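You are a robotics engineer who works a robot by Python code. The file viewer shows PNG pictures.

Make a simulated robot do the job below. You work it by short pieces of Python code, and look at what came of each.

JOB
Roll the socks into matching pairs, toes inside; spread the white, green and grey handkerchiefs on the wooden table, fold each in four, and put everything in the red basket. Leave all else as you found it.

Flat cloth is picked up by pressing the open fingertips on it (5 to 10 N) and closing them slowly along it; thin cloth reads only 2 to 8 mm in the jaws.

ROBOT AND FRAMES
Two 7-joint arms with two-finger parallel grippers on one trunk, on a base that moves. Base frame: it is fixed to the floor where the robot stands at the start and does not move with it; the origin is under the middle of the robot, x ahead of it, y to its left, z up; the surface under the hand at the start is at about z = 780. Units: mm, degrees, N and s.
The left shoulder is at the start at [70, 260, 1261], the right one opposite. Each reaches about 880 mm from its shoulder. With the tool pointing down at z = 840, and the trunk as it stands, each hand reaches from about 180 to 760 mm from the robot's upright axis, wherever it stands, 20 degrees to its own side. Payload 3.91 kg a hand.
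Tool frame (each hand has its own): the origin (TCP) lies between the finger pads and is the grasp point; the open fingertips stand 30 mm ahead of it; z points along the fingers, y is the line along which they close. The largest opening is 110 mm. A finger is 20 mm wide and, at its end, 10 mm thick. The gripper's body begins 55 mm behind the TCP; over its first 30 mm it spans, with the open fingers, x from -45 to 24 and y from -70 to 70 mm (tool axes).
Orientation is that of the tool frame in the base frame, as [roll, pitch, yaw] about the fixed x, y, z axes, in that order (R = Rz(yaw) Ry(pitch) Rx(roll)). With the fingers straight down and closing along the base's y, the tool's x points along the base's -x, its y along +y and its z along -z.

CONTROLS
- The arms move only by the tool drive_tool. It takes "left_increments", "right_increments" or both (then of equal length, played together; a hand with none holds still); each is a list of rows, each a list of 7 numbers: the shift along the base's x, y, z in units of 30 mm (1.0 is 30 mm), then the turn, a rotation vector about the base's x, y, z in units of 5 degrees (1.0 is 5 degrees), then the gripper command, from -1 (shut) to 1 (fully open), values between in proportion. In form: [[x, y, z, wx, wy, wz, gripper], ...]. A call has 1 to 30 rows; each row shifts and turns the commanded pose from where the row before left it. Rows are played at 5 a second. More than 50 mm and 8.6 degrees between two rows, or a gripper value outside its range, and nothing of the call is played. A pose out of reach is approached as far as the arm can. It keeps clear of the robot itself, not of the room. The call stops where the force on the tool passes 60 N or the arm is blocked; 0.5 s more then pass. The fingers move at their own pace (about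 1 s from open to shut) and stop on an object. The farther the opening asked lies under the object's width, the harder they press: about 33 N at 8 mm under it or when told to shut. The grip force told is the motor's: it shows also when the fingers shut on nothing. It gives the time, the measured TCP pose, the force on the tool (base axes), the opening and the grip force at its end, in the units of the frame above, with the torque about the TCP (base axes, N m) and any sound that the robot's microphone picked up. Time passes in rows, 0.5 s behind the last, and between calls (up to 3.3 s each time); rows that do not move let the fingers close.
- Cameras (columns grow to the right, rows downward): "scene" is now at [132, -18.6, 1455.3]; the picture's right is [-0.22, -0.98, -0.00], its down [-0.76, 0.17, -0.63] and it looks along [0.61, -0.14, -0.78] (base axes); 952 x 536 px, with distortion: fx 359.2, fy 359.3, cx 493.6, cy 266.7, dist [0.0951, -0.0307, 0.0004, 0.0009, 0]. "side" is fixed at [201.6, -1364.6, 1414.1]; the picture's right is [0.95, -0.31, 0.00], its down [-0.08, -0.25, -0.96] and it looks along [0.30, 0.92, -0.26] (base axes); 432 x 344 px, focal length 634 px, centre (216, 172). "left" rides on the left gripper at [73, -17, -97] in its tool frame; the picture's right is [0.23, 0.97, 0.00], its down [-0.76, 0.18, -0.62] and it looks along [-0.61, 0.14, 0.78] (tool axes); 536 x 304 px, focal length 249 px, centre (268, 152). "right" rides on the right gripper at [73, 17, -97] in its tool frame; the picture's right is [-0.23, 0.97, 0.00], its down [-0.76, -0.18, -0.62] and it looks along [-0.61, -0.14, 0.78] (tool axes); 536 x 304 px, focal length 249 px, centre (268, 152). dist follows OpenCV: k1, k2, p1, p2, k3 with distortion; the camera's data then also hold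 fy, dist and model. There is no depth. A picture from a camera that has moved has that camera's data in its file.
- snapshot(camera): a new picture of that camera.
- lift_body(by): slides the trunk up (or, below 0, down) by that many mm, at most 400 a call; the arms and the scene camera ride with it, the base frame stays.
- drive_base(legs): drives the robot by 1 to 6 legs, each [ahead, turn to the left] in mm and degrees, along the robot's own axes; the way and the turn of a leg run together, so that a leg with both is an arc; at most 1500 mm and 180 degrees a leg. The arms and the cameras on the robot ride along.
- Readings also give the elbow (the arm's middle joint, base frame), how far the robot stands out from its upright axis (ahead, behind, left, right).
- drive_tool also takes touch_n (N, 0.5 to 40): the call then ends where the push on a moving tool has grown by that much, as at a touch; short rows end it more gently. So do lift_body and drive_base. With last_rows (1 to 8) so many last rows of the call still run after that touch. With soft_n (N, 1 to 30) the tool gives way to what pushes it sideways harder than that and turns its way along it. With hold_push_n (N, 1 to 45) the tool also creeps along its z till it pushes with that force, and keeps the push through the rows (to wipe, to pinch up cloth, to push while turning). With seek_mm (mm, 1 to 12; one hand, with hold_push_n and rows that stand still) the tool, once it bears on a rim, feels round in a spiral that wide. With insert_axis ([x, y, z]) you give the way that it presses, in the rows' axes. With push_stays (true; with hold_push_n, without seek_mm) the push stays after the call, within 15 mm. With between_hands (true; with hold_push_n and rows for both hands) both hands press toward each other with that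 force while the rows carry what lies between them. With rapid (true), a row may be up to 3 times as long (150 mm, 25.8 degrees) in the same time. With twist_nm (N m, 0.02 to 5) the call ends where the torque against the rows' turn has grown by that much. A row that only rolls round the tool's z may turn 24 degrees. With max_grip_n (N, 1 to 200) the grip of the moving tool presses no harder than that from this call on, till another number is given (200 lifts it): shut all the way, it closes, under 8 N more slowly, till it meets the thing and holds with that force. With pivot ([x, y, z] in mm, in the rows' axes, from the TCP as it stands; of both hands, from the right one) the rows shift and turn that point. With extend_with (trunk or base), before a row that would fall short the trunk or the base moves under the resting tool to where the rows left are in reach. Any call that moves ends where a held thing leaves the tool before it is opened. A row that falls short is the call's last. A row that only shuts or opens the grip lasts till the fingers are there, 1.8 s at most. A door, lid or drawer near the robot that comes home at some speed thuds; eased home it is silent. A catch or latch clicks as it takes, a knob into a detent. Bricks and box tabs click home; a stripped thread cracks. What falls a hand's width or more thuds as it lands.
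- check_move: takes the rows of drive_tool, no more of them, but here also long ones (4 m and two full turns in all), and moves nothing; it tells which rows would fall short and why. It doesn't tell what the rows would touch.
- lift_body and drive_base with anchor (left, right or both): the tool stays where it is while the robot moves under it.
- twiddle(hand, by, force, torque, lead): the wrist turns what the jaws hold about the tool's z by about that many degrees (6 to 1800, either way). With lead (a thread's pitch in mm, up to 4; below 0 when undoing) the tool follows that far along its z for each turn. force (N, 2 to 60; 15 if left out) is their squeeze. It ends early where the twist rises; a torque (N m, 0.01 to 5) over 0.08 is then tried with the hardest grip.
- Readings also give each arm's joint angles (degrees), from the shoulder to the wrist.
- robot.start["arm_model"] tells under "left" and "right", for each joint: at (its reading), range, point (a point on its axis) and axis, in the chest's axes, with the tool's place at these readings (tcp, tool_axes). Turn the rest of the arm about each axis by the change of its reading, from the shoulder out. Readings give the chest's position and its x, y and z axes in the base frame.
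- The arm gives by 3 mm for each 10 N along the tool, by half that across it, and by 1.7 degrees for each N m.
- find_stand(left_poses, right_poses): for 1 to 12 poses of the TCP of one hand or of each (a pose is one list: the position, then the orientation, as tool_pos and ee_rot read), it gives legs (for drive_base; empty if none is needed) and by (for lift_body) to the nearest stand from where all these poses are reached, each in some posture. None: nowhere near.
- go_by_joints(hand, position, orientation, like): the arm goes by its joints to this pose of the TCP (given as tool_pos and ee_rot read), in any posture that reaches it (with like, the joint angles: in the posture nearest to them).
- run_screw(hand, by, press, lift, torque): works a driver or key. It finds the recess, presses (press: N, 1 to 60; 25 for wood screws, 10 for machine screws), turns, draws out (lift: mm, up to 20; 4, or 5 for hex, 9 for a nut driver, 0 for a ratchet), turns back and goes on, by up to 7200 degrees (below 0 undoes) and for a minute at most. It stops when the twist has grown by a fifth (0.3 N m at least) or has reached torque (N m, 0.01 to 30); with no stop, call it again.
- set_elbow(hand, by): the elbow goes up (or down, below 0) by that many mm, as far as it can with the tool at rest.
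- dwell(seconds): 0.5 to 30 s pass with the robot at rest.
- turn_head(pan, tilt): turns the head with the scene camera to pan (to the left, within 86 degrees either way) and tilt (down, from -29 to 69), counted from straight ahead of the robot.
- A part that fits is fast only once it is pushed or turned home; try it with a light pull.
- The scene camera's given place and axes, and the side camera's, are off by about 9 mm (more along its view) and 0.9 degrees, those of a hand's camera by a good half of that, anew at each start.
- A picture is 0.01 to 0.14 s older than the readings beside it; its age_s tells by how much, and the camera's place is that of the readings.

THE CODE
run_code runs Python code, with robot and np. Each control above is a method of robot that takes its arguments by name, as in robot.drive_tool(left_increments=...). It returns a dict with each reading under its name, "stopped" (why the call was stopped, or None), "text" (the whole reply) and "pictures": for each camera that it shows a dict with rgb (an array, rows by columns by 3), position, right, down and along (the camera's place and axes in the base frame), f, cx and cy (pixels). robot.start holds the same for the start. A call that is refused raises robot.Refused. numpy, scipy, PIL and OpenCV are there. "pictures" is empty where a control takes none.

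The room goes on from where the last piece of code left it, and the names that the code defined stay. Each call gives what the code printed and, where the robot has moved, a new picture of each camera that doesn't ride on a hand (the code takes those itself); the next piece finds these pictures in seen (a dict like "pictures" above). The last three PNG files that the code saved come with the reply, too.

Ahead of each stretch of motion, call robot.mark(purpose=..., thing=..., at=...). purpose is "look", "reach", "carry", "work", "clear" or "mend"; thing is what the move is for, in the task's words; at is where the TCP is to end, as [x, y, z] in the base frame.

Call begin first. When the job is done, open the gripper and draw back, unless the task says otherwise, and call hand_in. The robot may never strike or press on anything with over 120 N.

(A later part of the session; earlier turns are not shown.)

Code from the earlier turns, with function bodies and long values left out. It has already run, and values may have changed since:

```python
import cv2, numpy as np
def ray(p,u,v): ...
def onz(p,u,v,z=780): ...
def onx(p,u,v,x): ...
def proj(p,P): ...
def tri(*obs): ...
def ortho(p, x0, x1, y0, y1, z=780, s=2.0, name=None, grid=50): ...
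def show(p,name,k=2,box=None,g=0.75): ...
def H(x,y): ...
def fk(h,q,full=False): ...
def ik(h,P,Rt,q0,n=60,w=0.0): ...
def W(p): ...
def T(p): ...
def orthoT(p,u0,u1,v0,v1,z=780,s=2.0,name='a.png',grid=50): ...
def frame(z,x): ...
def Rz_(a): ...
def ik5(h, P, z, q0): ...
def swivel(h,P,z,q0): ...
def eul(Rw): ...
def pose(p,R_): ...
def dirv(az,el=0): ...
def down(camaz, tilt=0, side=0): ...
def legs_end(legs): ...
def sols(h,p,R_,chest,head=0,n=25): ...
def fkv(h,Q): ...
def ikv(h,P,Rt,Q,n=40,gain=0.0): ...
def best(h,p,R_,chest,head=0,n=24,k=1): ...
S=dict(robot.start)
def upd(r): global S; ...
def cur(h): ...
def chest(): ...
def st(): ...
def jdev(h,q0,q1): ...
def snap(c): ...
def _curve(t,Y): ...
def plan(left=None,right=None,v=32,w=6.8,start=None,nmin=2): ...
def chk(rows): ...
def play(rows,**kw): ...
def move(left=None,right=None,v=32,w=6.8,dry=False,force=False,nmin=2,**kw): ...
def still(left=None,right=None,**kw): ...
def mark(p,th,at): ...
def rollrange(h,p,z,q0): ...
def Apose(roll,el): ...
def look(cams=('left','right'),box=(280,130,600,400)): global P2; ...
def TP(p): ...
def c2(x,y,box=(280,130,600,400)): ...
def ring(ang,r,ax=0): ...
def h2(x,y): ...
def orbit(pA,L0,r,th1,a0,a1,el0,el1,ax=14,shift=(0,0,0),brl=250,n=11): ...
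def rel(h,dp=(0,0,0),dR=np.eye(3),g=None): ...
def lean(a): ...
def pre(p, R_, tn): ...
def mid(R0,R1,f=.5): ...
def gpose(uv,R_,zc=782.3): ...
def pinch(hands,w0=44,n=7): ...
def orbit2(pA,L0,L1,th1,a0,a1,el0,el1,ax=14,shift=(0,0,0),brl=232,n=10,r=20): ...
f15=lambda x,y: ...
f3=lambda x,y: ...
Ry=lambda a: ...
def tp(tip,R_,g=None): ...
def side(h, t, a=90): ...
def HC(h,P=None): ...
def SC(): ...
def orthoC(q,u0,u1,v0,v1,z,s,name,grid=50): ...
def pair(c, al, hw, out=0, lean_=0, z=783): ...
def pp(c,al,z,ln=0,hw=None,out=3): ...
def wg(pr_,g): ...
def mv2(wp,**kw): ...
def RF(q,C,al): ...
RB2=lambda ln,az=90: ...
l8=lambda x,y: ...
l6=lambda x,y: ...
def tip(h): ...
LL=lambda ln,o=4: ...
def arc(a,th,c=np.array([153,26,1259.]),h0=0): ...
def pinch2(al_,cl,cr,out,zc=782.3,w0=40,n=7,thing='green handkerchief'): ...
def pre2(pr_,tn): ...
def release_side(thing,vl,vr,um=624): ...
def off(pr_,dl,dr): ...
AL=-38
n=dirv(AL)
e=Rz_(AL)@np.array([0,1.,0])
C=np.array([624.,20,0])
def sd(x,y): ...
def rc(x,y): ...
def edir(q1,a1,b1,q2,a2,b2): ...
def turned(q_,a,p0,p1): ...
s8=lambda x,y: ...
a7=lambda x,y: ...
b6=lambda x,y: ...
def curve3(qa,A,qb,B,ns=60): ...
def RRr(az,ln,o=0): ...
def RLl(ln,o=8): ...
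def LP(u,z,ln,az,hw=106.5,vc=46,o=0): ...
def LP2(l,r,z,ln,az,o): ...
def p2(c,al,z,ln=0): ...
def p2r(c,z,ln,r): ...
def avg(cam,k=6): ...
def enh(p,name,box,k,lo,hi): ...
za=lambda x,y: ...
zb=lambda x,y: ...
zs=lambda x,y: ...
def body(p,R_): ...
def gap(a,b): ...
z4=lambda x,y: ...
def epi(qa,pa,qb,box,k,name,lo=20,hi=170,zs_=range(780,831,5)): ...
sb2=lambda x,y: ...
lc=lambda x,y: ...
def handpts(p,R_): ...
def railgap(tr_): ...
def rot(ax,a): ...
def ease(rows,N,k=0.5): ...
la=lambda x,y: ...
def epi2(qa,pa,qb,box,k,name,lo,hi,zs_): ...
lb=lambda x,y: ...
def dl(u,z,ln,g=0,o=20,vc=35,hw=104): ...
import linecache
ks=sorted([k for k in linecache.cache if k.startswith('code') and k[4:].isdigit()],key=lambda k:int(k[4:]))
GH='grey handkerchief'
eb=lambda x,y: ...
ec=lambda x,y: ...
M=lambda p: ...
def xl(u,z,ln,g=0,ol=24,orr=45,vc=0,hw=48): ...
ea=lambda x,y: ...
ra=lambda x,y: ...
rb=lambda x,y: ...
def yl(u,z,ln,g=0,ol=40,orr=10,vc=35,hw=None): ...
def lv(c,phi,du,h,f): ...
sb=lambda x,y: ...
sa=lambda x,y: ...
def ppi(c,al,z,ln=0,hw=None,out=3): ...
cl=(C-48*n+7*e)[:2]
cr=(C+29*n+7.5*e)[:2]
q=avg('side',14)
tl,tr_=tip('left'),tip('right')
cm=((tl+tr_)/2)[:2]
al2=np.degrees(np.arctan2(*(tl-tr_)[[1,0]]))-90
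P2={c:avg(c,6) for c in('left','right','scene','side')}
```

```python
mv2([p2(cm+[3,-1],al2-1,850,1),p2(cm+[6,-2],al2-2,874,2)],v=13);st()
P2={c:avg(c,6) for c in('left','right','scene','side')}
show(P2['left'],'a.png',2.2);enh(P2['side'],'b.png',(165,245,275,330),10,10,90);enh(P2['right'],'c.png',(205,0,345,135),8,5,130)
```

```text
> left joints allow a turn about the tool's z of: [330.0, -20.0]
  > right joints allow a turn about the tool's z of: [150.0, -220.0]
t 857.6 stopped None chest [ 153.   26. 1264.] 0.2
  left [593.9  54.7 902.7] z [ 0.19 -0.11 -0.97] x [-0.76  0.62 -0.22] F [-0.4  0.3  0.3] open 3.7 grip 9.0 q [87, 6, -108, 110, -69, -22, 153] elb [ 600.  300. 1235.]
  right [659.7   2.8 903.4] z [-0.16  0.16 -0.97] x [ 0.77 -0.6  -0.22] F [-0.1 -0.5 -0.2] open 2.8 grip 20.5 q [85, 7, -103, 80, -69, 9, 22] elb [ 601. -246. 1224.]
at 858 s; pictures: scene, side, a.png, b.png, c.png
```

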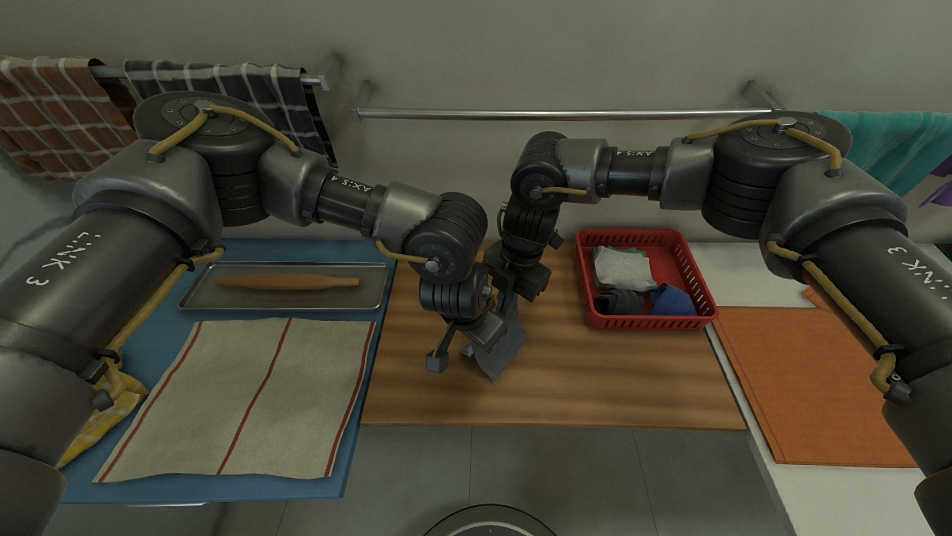

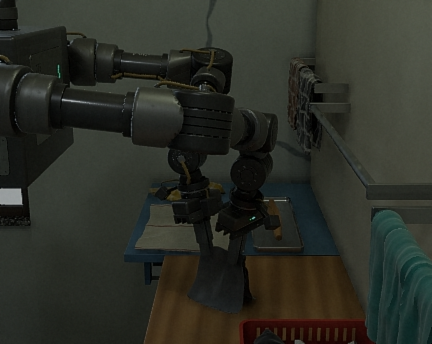

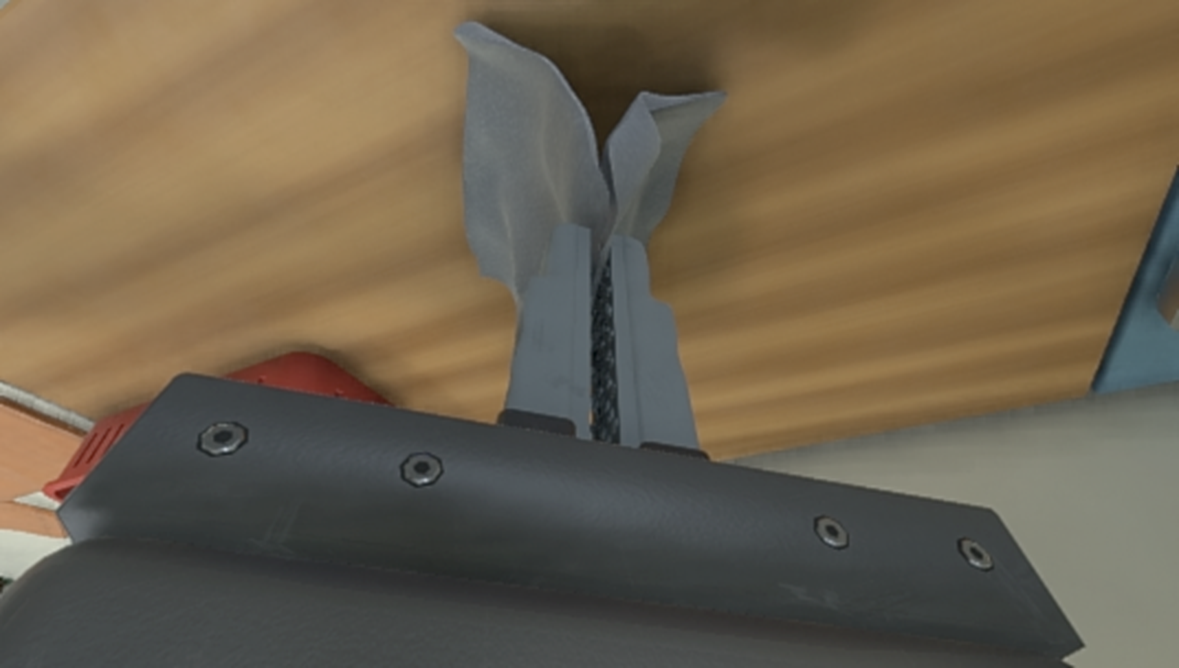

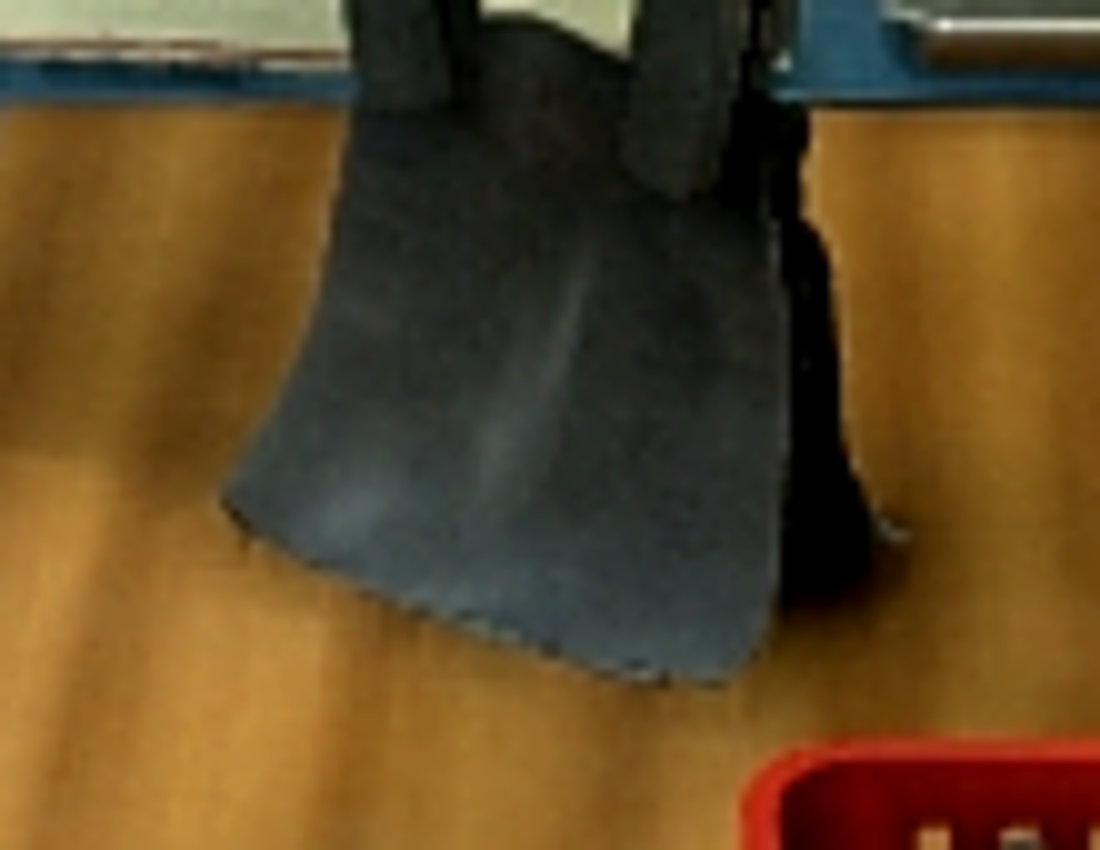

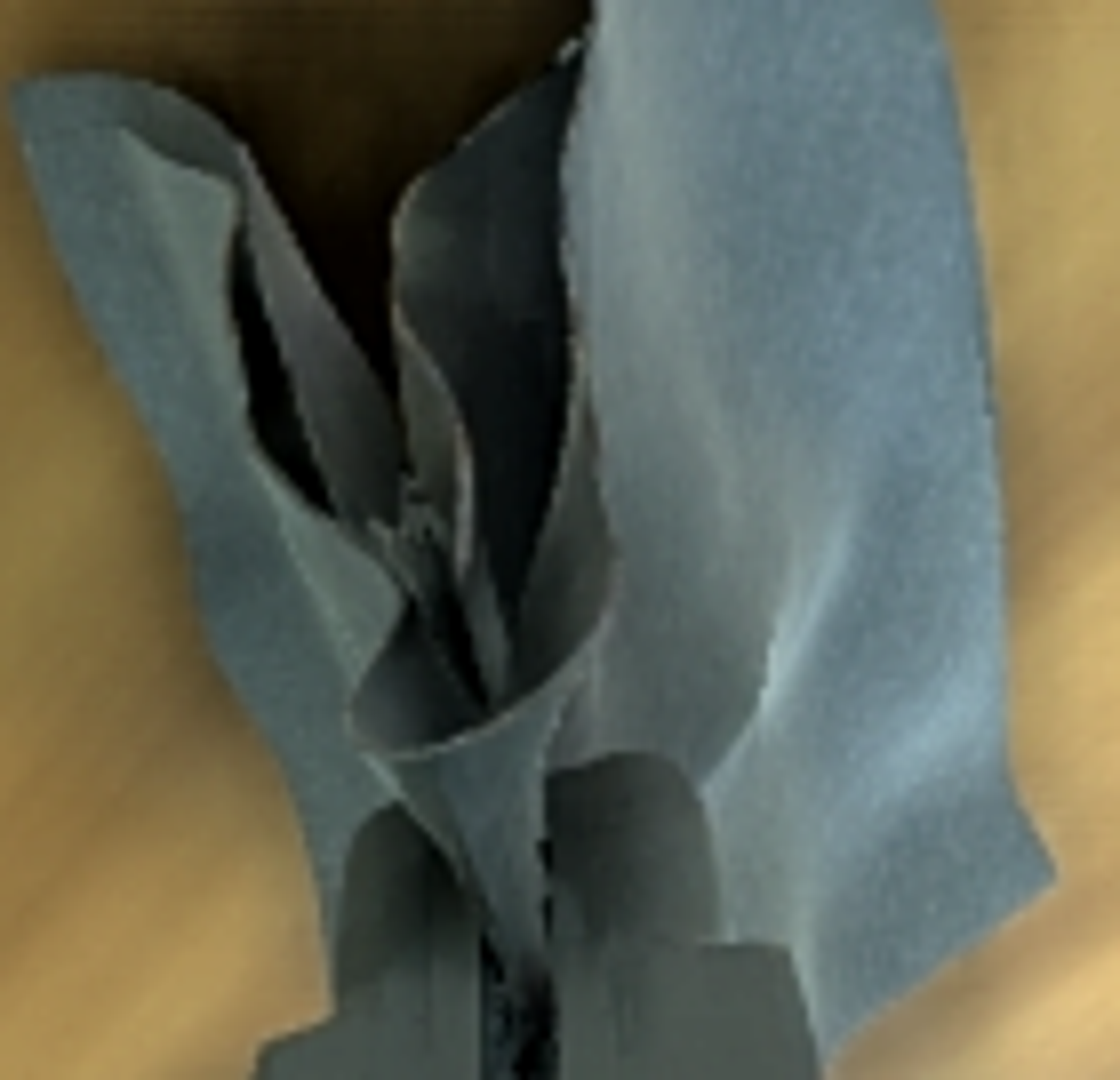

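```python
mark('carry',GH,(680,8,985))
mv2([p2(cm+[16,-6],al2-4,905,4),p2((680,8),36,955,9)],v=18);st()
P2={c:avg(c,6) for c in('left','right','scene','side')}
show(P2['left'],'a.png',2.2);enh(P2['side'],'b.png',(185,205,295,305),10,10,90);enh(P2['right'],'c.png',(205,0,345,135),8,5,130)
```

```text
> left joints allow a turn about the tool's z of: [320.0, -40.0]
  > right joints allow a turn about the tool's z of: [140.0, -230.0]
t 859.5 stopped None chest [ 153.   26. 1263.] 0.2
  left [651.7  39.3 983.8] z [ 0.26 -0.09 -0.96] x [-0.55  0.81 -0.22] F [-0.5  0.3  0.4] open 3.7 grip 8.8 q [100, 4, -108, 105, -68, -11, 135] elb [ 597.  282. 1318.]
  right [700.3 -28.8 983.5] z [-0.    0.27 -0.96] x [ 0.6  -0.77 -0.22] F [ 0.4  0.  -0.4] open 2.8 grip 20.4 q [91, 17, -96, 89, -69, 6, 37] elb [ 596. -312. 1265.]
at 860 s; pictures: scene, side, a.png, b.png, c.png
```

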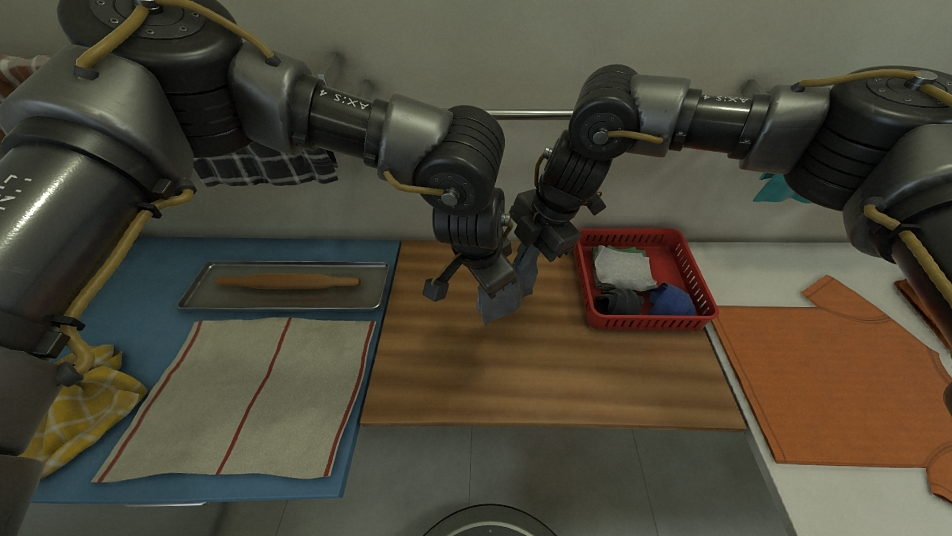

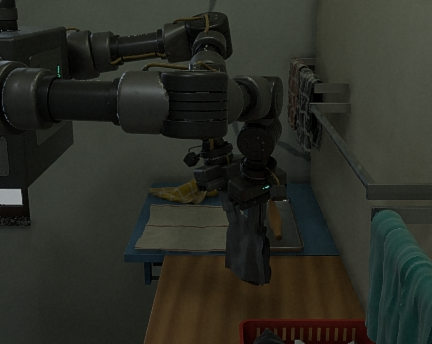

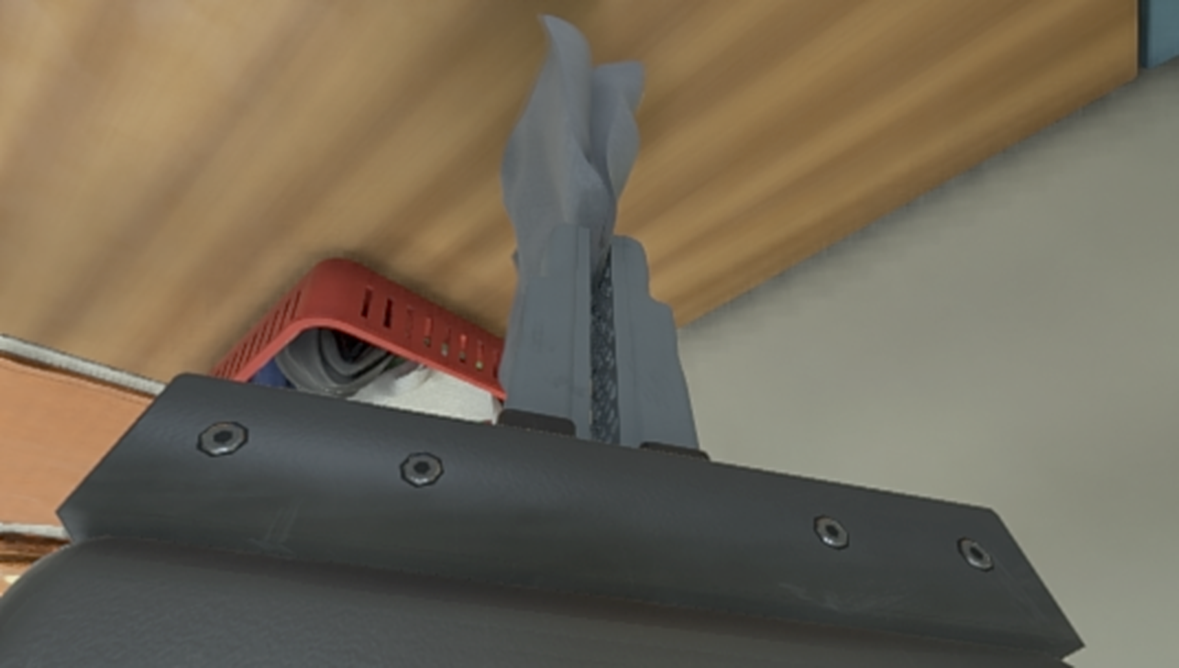

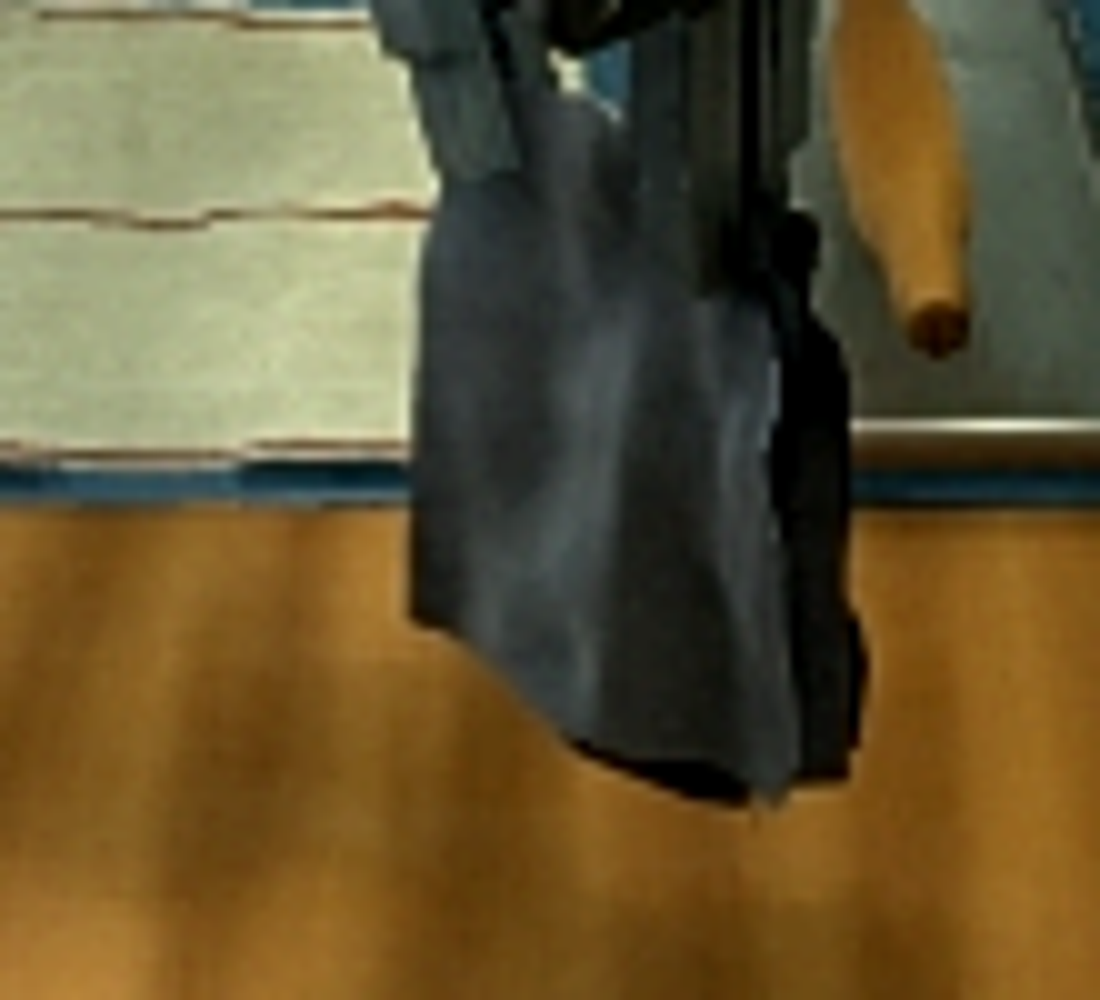

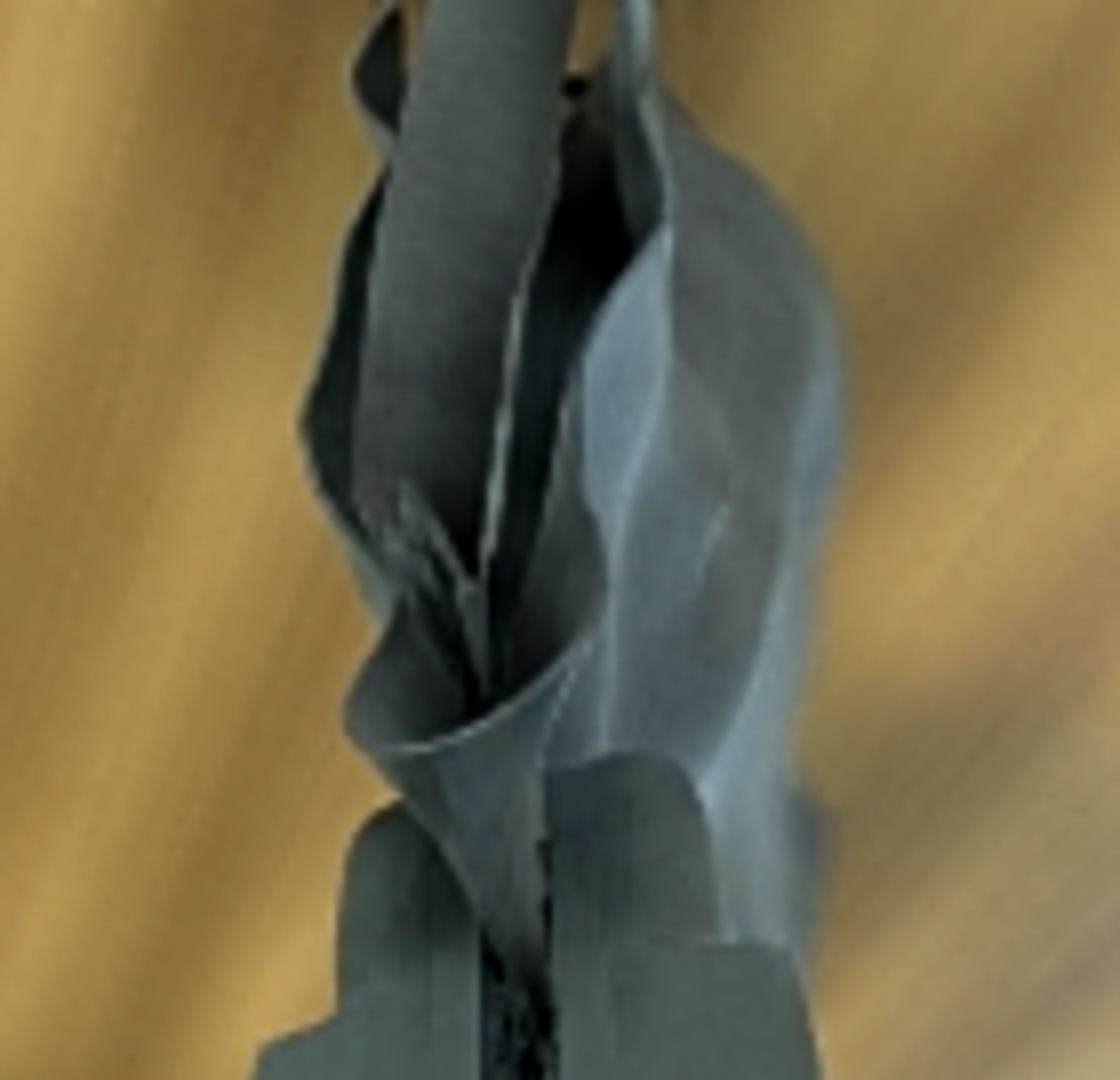

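```python
hw2=34.6;TN=-22.5;chs=chest()[0];VB=-265
mark('carry',GH,(850,VB+40,978))
mv2([pre2(p2((695,-232),0,992,16),TN)],v=20)
upd(robot.drive_base(legs=[[0,TN]]));st()
rows,trk=mv2([p2((790,-258),0,982,26),p2((868,VB),0,956,36)],v=20,dry=True);print(railgap(trk['left']),railgap(trk['right']))
if min(railgap(trk['left']),railgap(trk['right']))>20 and S['left_opening']>3.2:
    play(rows);st()
look(box=(420,170,640,350))
```

```text
> left joints allow a turn about the tool's z of: [300.0, -70.0]
  > right joints allow a turn about the tool's z of: [130.0, -240.0]
t 864.0 stopped None chest [ 152.   25. 1263.] -22.3
  left [ 686.4 -192.3 1020. ] z [ 0.27 -0.22 -0.94] x [ 0.06  0.98 -0.21] F [-0.7  0.3  0.5] open 3.7 grip 8.5 q [104, 2, -110, 91, -64, -6, 109] elb [ 654.   87. 1343.]
  right [ 686.2 -275.2 1020.2] z [ 0.27  0.22 -0.94] x [ 0.05 -0.98 -0.21] F [-0.1 -0.8 -0.4] open 2.8 grip 20.9 q [93, 19, -93, 84, -68, 1, 42] elb [ 423. -467. 1279.]
rows 9 every row is in reach
38.6 38.6
  > left joints allow a turn about the tool's z of: [270.0, -260.0]
  > right joints allow a turn about the tool's z of: [280.0, -220.0]
t 866.5 stopped None chest [ 153.   26. 1263.] -22.3
  left [ 851.4 -222.9  979.9] z [ 0.58 -0.23 -0.78] x [ 0.13  0.97 -0.19] F [-0.5  0.2  0.2] open 3.7 grip 8.5 q [96, -5, -123, 58, -49, -14, 85] elb [ 641.   46. 1283.]
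  right [ 851.1 -306.   980. ] z [ 0.57  0.22 -0.79] x [ 0.13 -0.98 -0.18] F [-0.5 -0.1 -0.2] open 2.8 grip 20.7 q [85, 5, -98, 43, -43, 6, 15] elb [ 466. -389. 1228.]
at 867 s; pictures: scene, side, a.png, b.png, c.png
```

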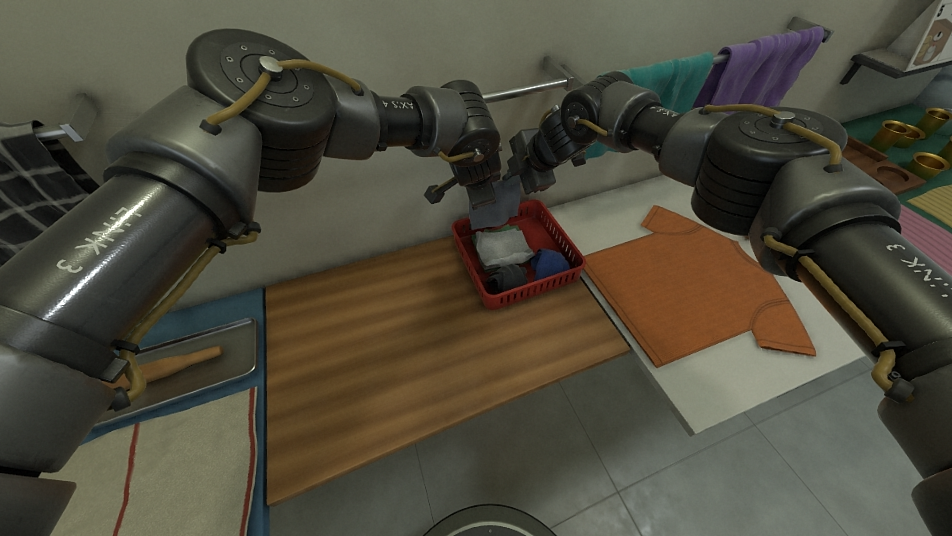

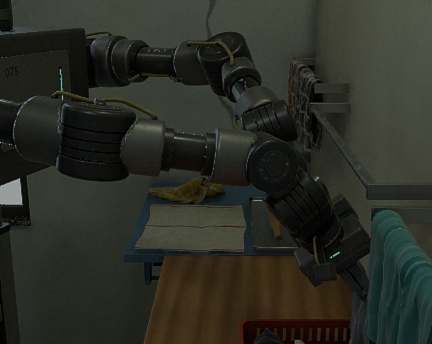

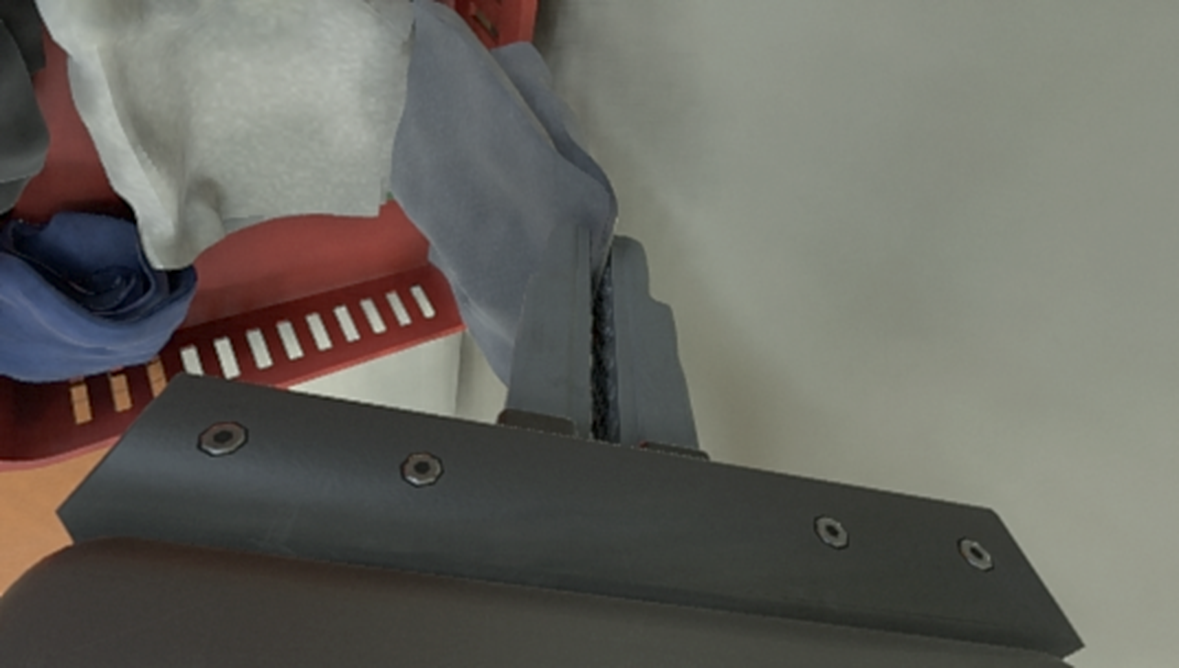

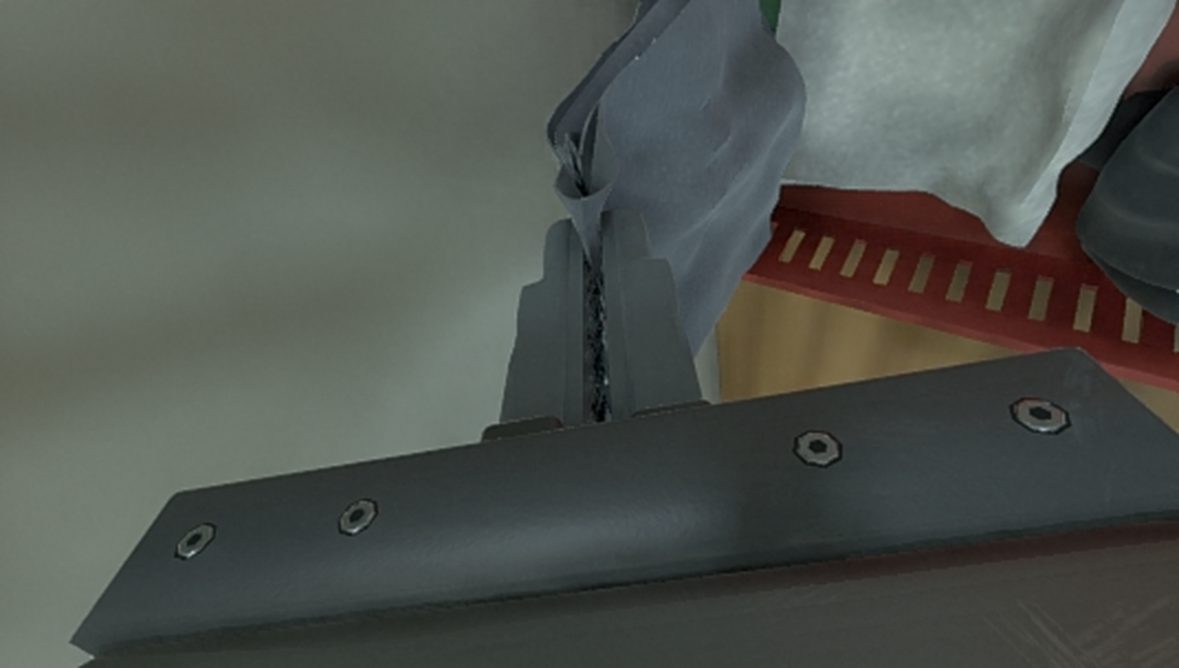

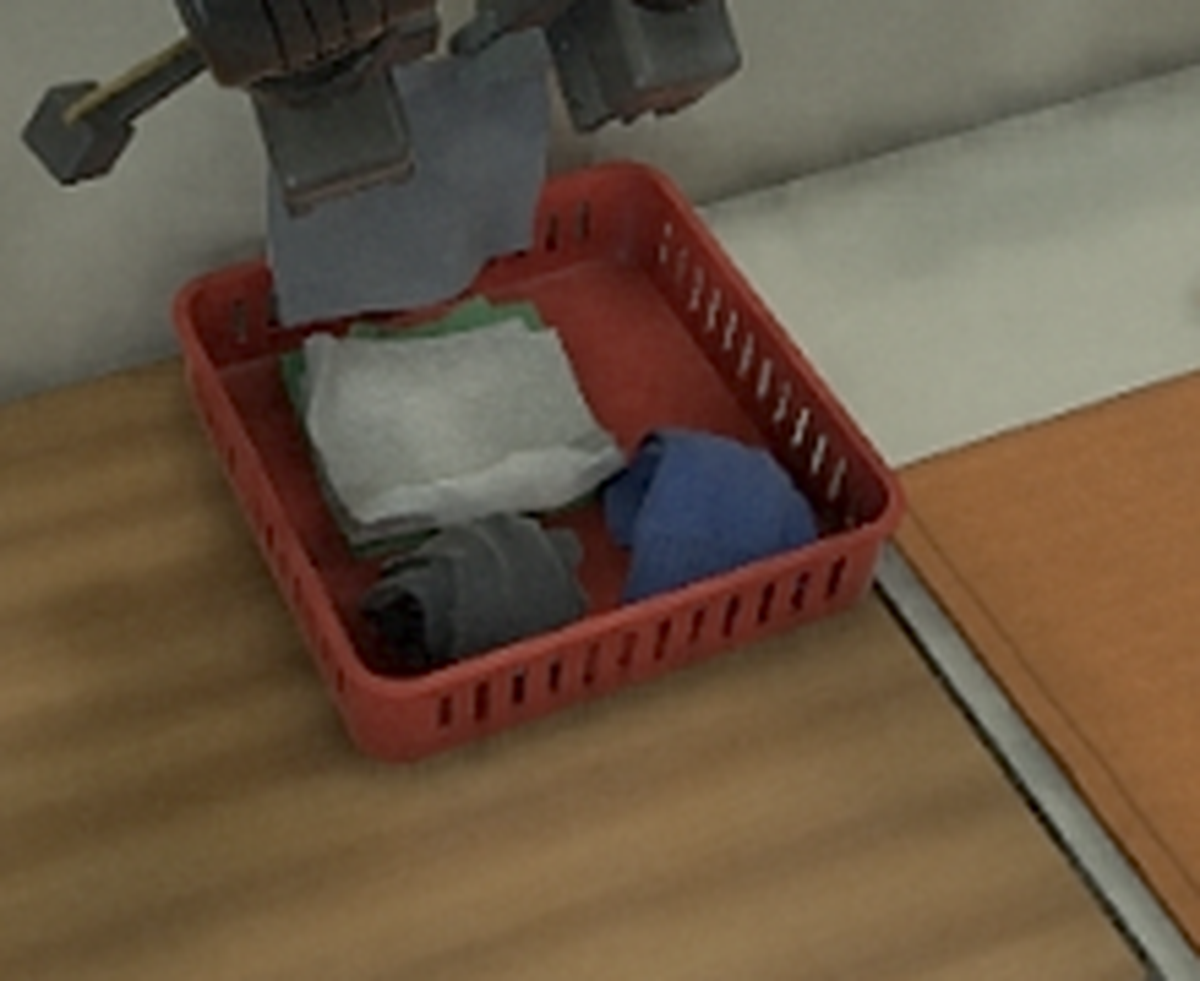

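```python
ql,qr,sc=HC('left'),HC('right'),SC();bx=(420,170,640,350)
def t_(nm,*o):X,er=tri(*o);print(nm,X.round(),er)
s_=lambda x,y:(sc,*c2(x,y,bx));l_=lambda x,y:(ql,*h2(x,y));r_=lambda x,y:(qr,*h2(x,y))
t_('W far L',s_(308,335),r_(778,185));t_('W far R',s_(555,327),l_(378,215));t_('W near L',s_(365,522),r_(1022,245));t_('W near R',s_(625,465),l_(165,268))
t_('G BL',s_(283,326),r_(771,230));t_('G BR',s_(533,247),l_(430,258));t_('G bulge',l_(393,185),r_(805,100));t_('G bulge',s_(455,298),l_(393,185));t_('G bulge',s_(455,298),r_(805,100))
print(tip('left'),tip('right'))
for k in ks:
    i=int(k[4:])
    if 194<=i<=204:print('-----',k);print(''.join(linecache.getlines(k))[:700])
P2={c:avg(c,6) for c in('left','right','scene','side')}
enh(P2['scene'],'a.png',(455,165,545,280),10,15,140);enh(P2['side'],'b.png',(300,270,400,344),11,5,90)
```

```text
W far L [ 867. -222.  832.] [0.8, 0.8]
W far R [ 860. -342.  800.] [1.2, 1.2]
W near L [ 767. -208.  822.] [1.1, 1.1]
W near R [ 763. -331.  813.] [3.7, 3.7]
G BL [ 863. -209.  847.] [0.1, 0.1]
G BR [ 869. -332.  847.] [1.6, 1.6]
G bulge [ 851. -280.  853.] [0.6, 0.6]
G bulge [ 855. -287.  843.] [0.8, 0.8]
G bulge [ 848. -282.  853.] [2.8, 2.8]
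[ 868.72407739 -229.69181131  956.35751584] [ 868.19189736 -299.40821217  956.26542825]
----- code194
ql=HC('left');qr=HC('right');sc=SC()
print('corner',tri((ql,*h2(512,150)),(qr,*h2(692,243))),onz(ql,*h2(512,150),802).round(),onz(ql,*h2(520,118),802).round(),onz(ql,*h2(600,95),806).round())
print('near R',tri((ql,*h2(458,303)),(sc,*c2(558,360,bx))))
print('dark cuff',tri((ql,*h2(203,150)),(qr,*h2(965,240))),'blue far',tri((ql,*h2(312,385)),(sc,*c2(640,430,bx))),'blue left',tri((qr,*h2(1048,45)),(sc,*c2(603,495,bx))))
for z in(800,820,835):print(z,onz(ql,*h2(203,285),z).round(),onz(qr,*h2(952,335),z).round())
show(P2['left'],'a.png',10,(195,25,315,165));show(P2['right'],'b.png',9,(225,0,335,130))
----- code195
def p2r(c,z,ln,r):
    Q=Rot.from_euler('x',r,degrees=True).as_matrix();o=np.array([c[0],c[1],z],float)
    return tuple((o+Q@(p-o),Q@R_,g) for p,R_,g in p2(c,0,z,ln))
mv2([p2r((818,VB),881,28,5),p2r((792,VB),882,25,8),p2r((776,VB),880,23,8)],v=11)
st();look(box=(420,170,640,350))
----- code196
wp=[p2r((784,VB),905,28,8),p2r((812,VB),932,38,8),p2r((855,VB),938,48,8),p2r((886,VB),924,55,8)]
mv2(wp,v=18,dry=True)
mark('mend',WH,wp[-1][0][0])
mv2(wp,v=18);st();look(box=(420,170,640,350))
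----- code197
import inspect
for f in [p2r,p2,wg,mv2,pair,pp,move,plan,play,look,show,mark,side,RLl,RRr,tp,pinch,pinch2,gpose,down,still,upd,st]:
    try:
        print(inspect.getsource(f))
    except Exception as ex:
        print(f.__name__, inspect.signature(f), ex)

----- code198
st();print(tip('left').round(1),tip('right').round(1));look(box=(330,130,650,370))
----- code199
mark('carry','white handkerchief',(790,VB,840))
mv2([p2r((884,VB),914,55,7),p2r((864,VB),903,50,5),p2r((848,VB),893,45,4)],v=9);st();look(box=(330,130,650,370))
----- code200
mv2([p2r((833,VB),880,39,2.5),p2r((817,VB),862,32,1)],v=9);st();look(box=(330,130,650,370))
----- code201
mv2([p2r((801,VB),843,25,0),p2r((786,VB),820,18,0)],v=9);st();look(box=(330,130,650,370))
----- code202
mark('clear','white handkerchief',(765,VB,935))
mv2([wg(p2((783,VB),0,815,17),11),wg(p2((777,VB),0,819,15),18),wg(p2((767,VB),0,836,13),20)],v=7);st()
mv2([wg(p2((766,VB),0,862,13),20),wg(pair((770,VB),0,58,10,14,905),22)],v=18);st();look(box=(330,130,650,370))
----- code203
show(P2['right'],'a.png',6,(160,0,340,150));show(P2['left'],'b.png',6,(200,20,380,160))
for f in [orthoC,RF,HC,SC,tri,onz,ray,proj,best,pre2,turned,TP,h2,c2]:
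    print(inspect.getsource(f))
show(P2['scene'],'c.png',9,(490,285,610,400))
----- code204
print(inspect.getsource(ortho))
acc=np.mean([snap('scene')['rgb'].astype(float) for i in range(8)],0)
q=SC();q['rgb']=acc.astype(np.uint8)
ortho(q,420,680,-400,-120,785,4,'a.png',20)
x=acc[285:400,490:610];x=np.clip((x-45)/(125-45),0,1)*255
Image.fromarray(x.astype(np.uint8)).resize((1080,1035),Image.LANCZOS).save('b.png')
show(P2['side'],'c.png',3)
at 867 s; pictures: a.png, b.png
```

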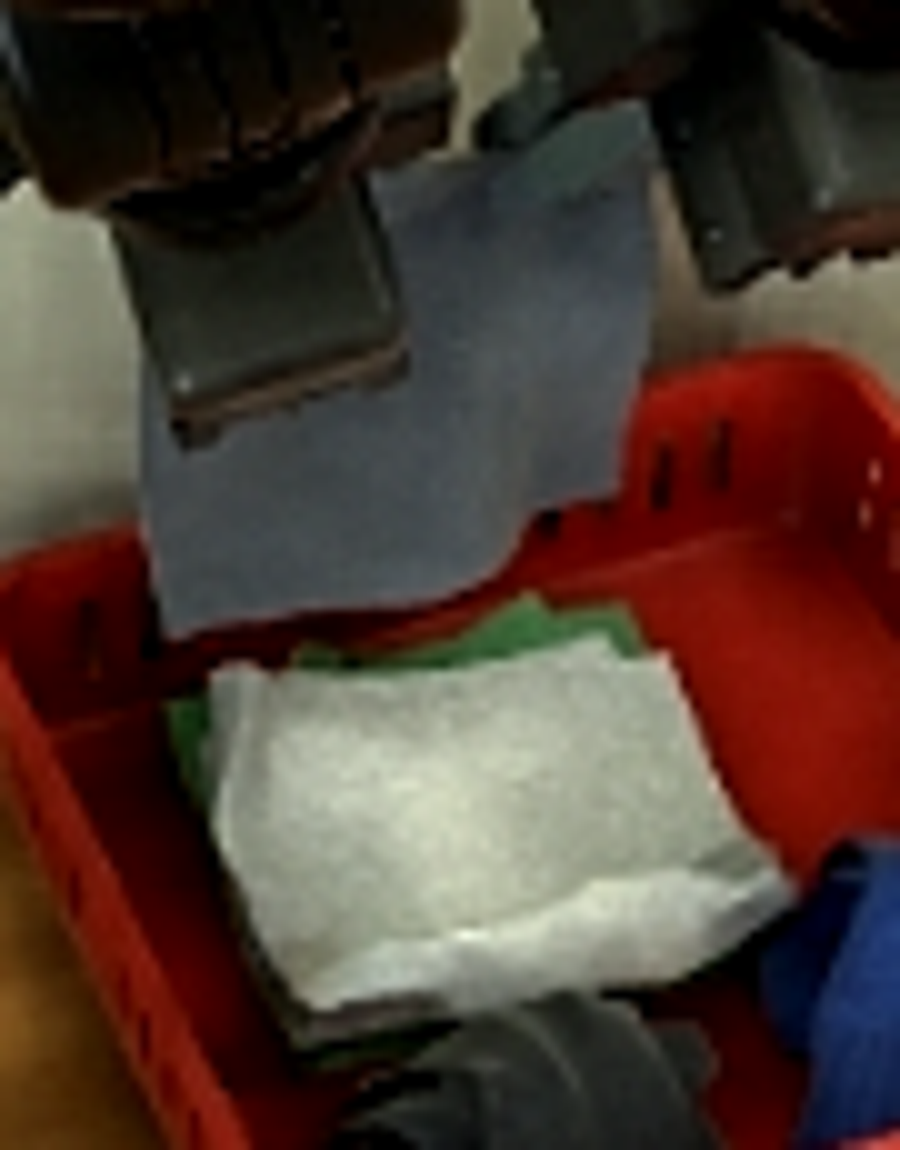

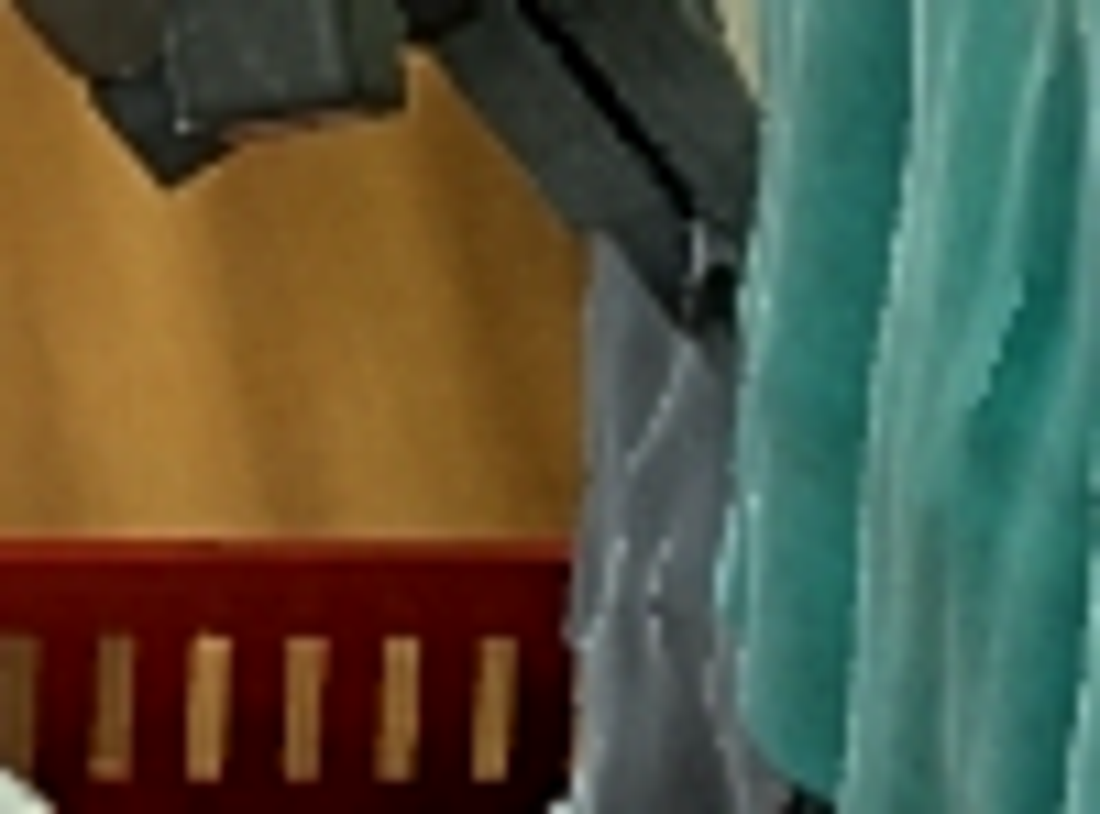

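```python
wp=[p2r((875,-270),943,45,5),p2r((884,-276),934,53,8),p2r((881,-276),926,53,8),p2r((863,-275),917,49,7),p2r((847,-274),907,45,6)]
rows,trk=mv2(wp,v=9,w=4,dry=True);print(railgap(trk['left']),railgap(trk['right']),max(handpts(p,r)[:,0].max() for h in trk for p,r in zip(*trk[h][:2])))
mark('carry',GH,(770,-225,872))
play(rows);st();look(box=(440,170,610,320))
```

```text
rows 10 every row is in reach
44.4 44.3 897.8000201185732
  > left joints allow a turn about the tool's z of: [270.0, -250.0]
  > right joints allow a turn about the tool's z of: [270.0, -220.0]
t 869.8 stopped None chest [ 153.   25. 1264.] -22.3
  left [ 826.  -234.8  931.3] z [ 0.69 -0.15 -0.71] x [ 0.16  0.99 -0.06] F [-0.3  0.3  0. ] open 3.7 grip 8.8 q [85, -8, -114, 54, -55, -33, 76] elb [ 626.   24. 1221.]
  right [ 826.6 -317.4  922.8] z [ 0.69  0.3  -0.66] x [ 0.16 -0.95 -0.26] F [-0.3 -0.5 -0.6] open 2.8 grip 20.9 q [75, 16, -94, 57, -26, -1, 11] elb [ 422. -445. 1164.]
at 870 s; pictures: scene, side, a.png, b.png, c.png
```

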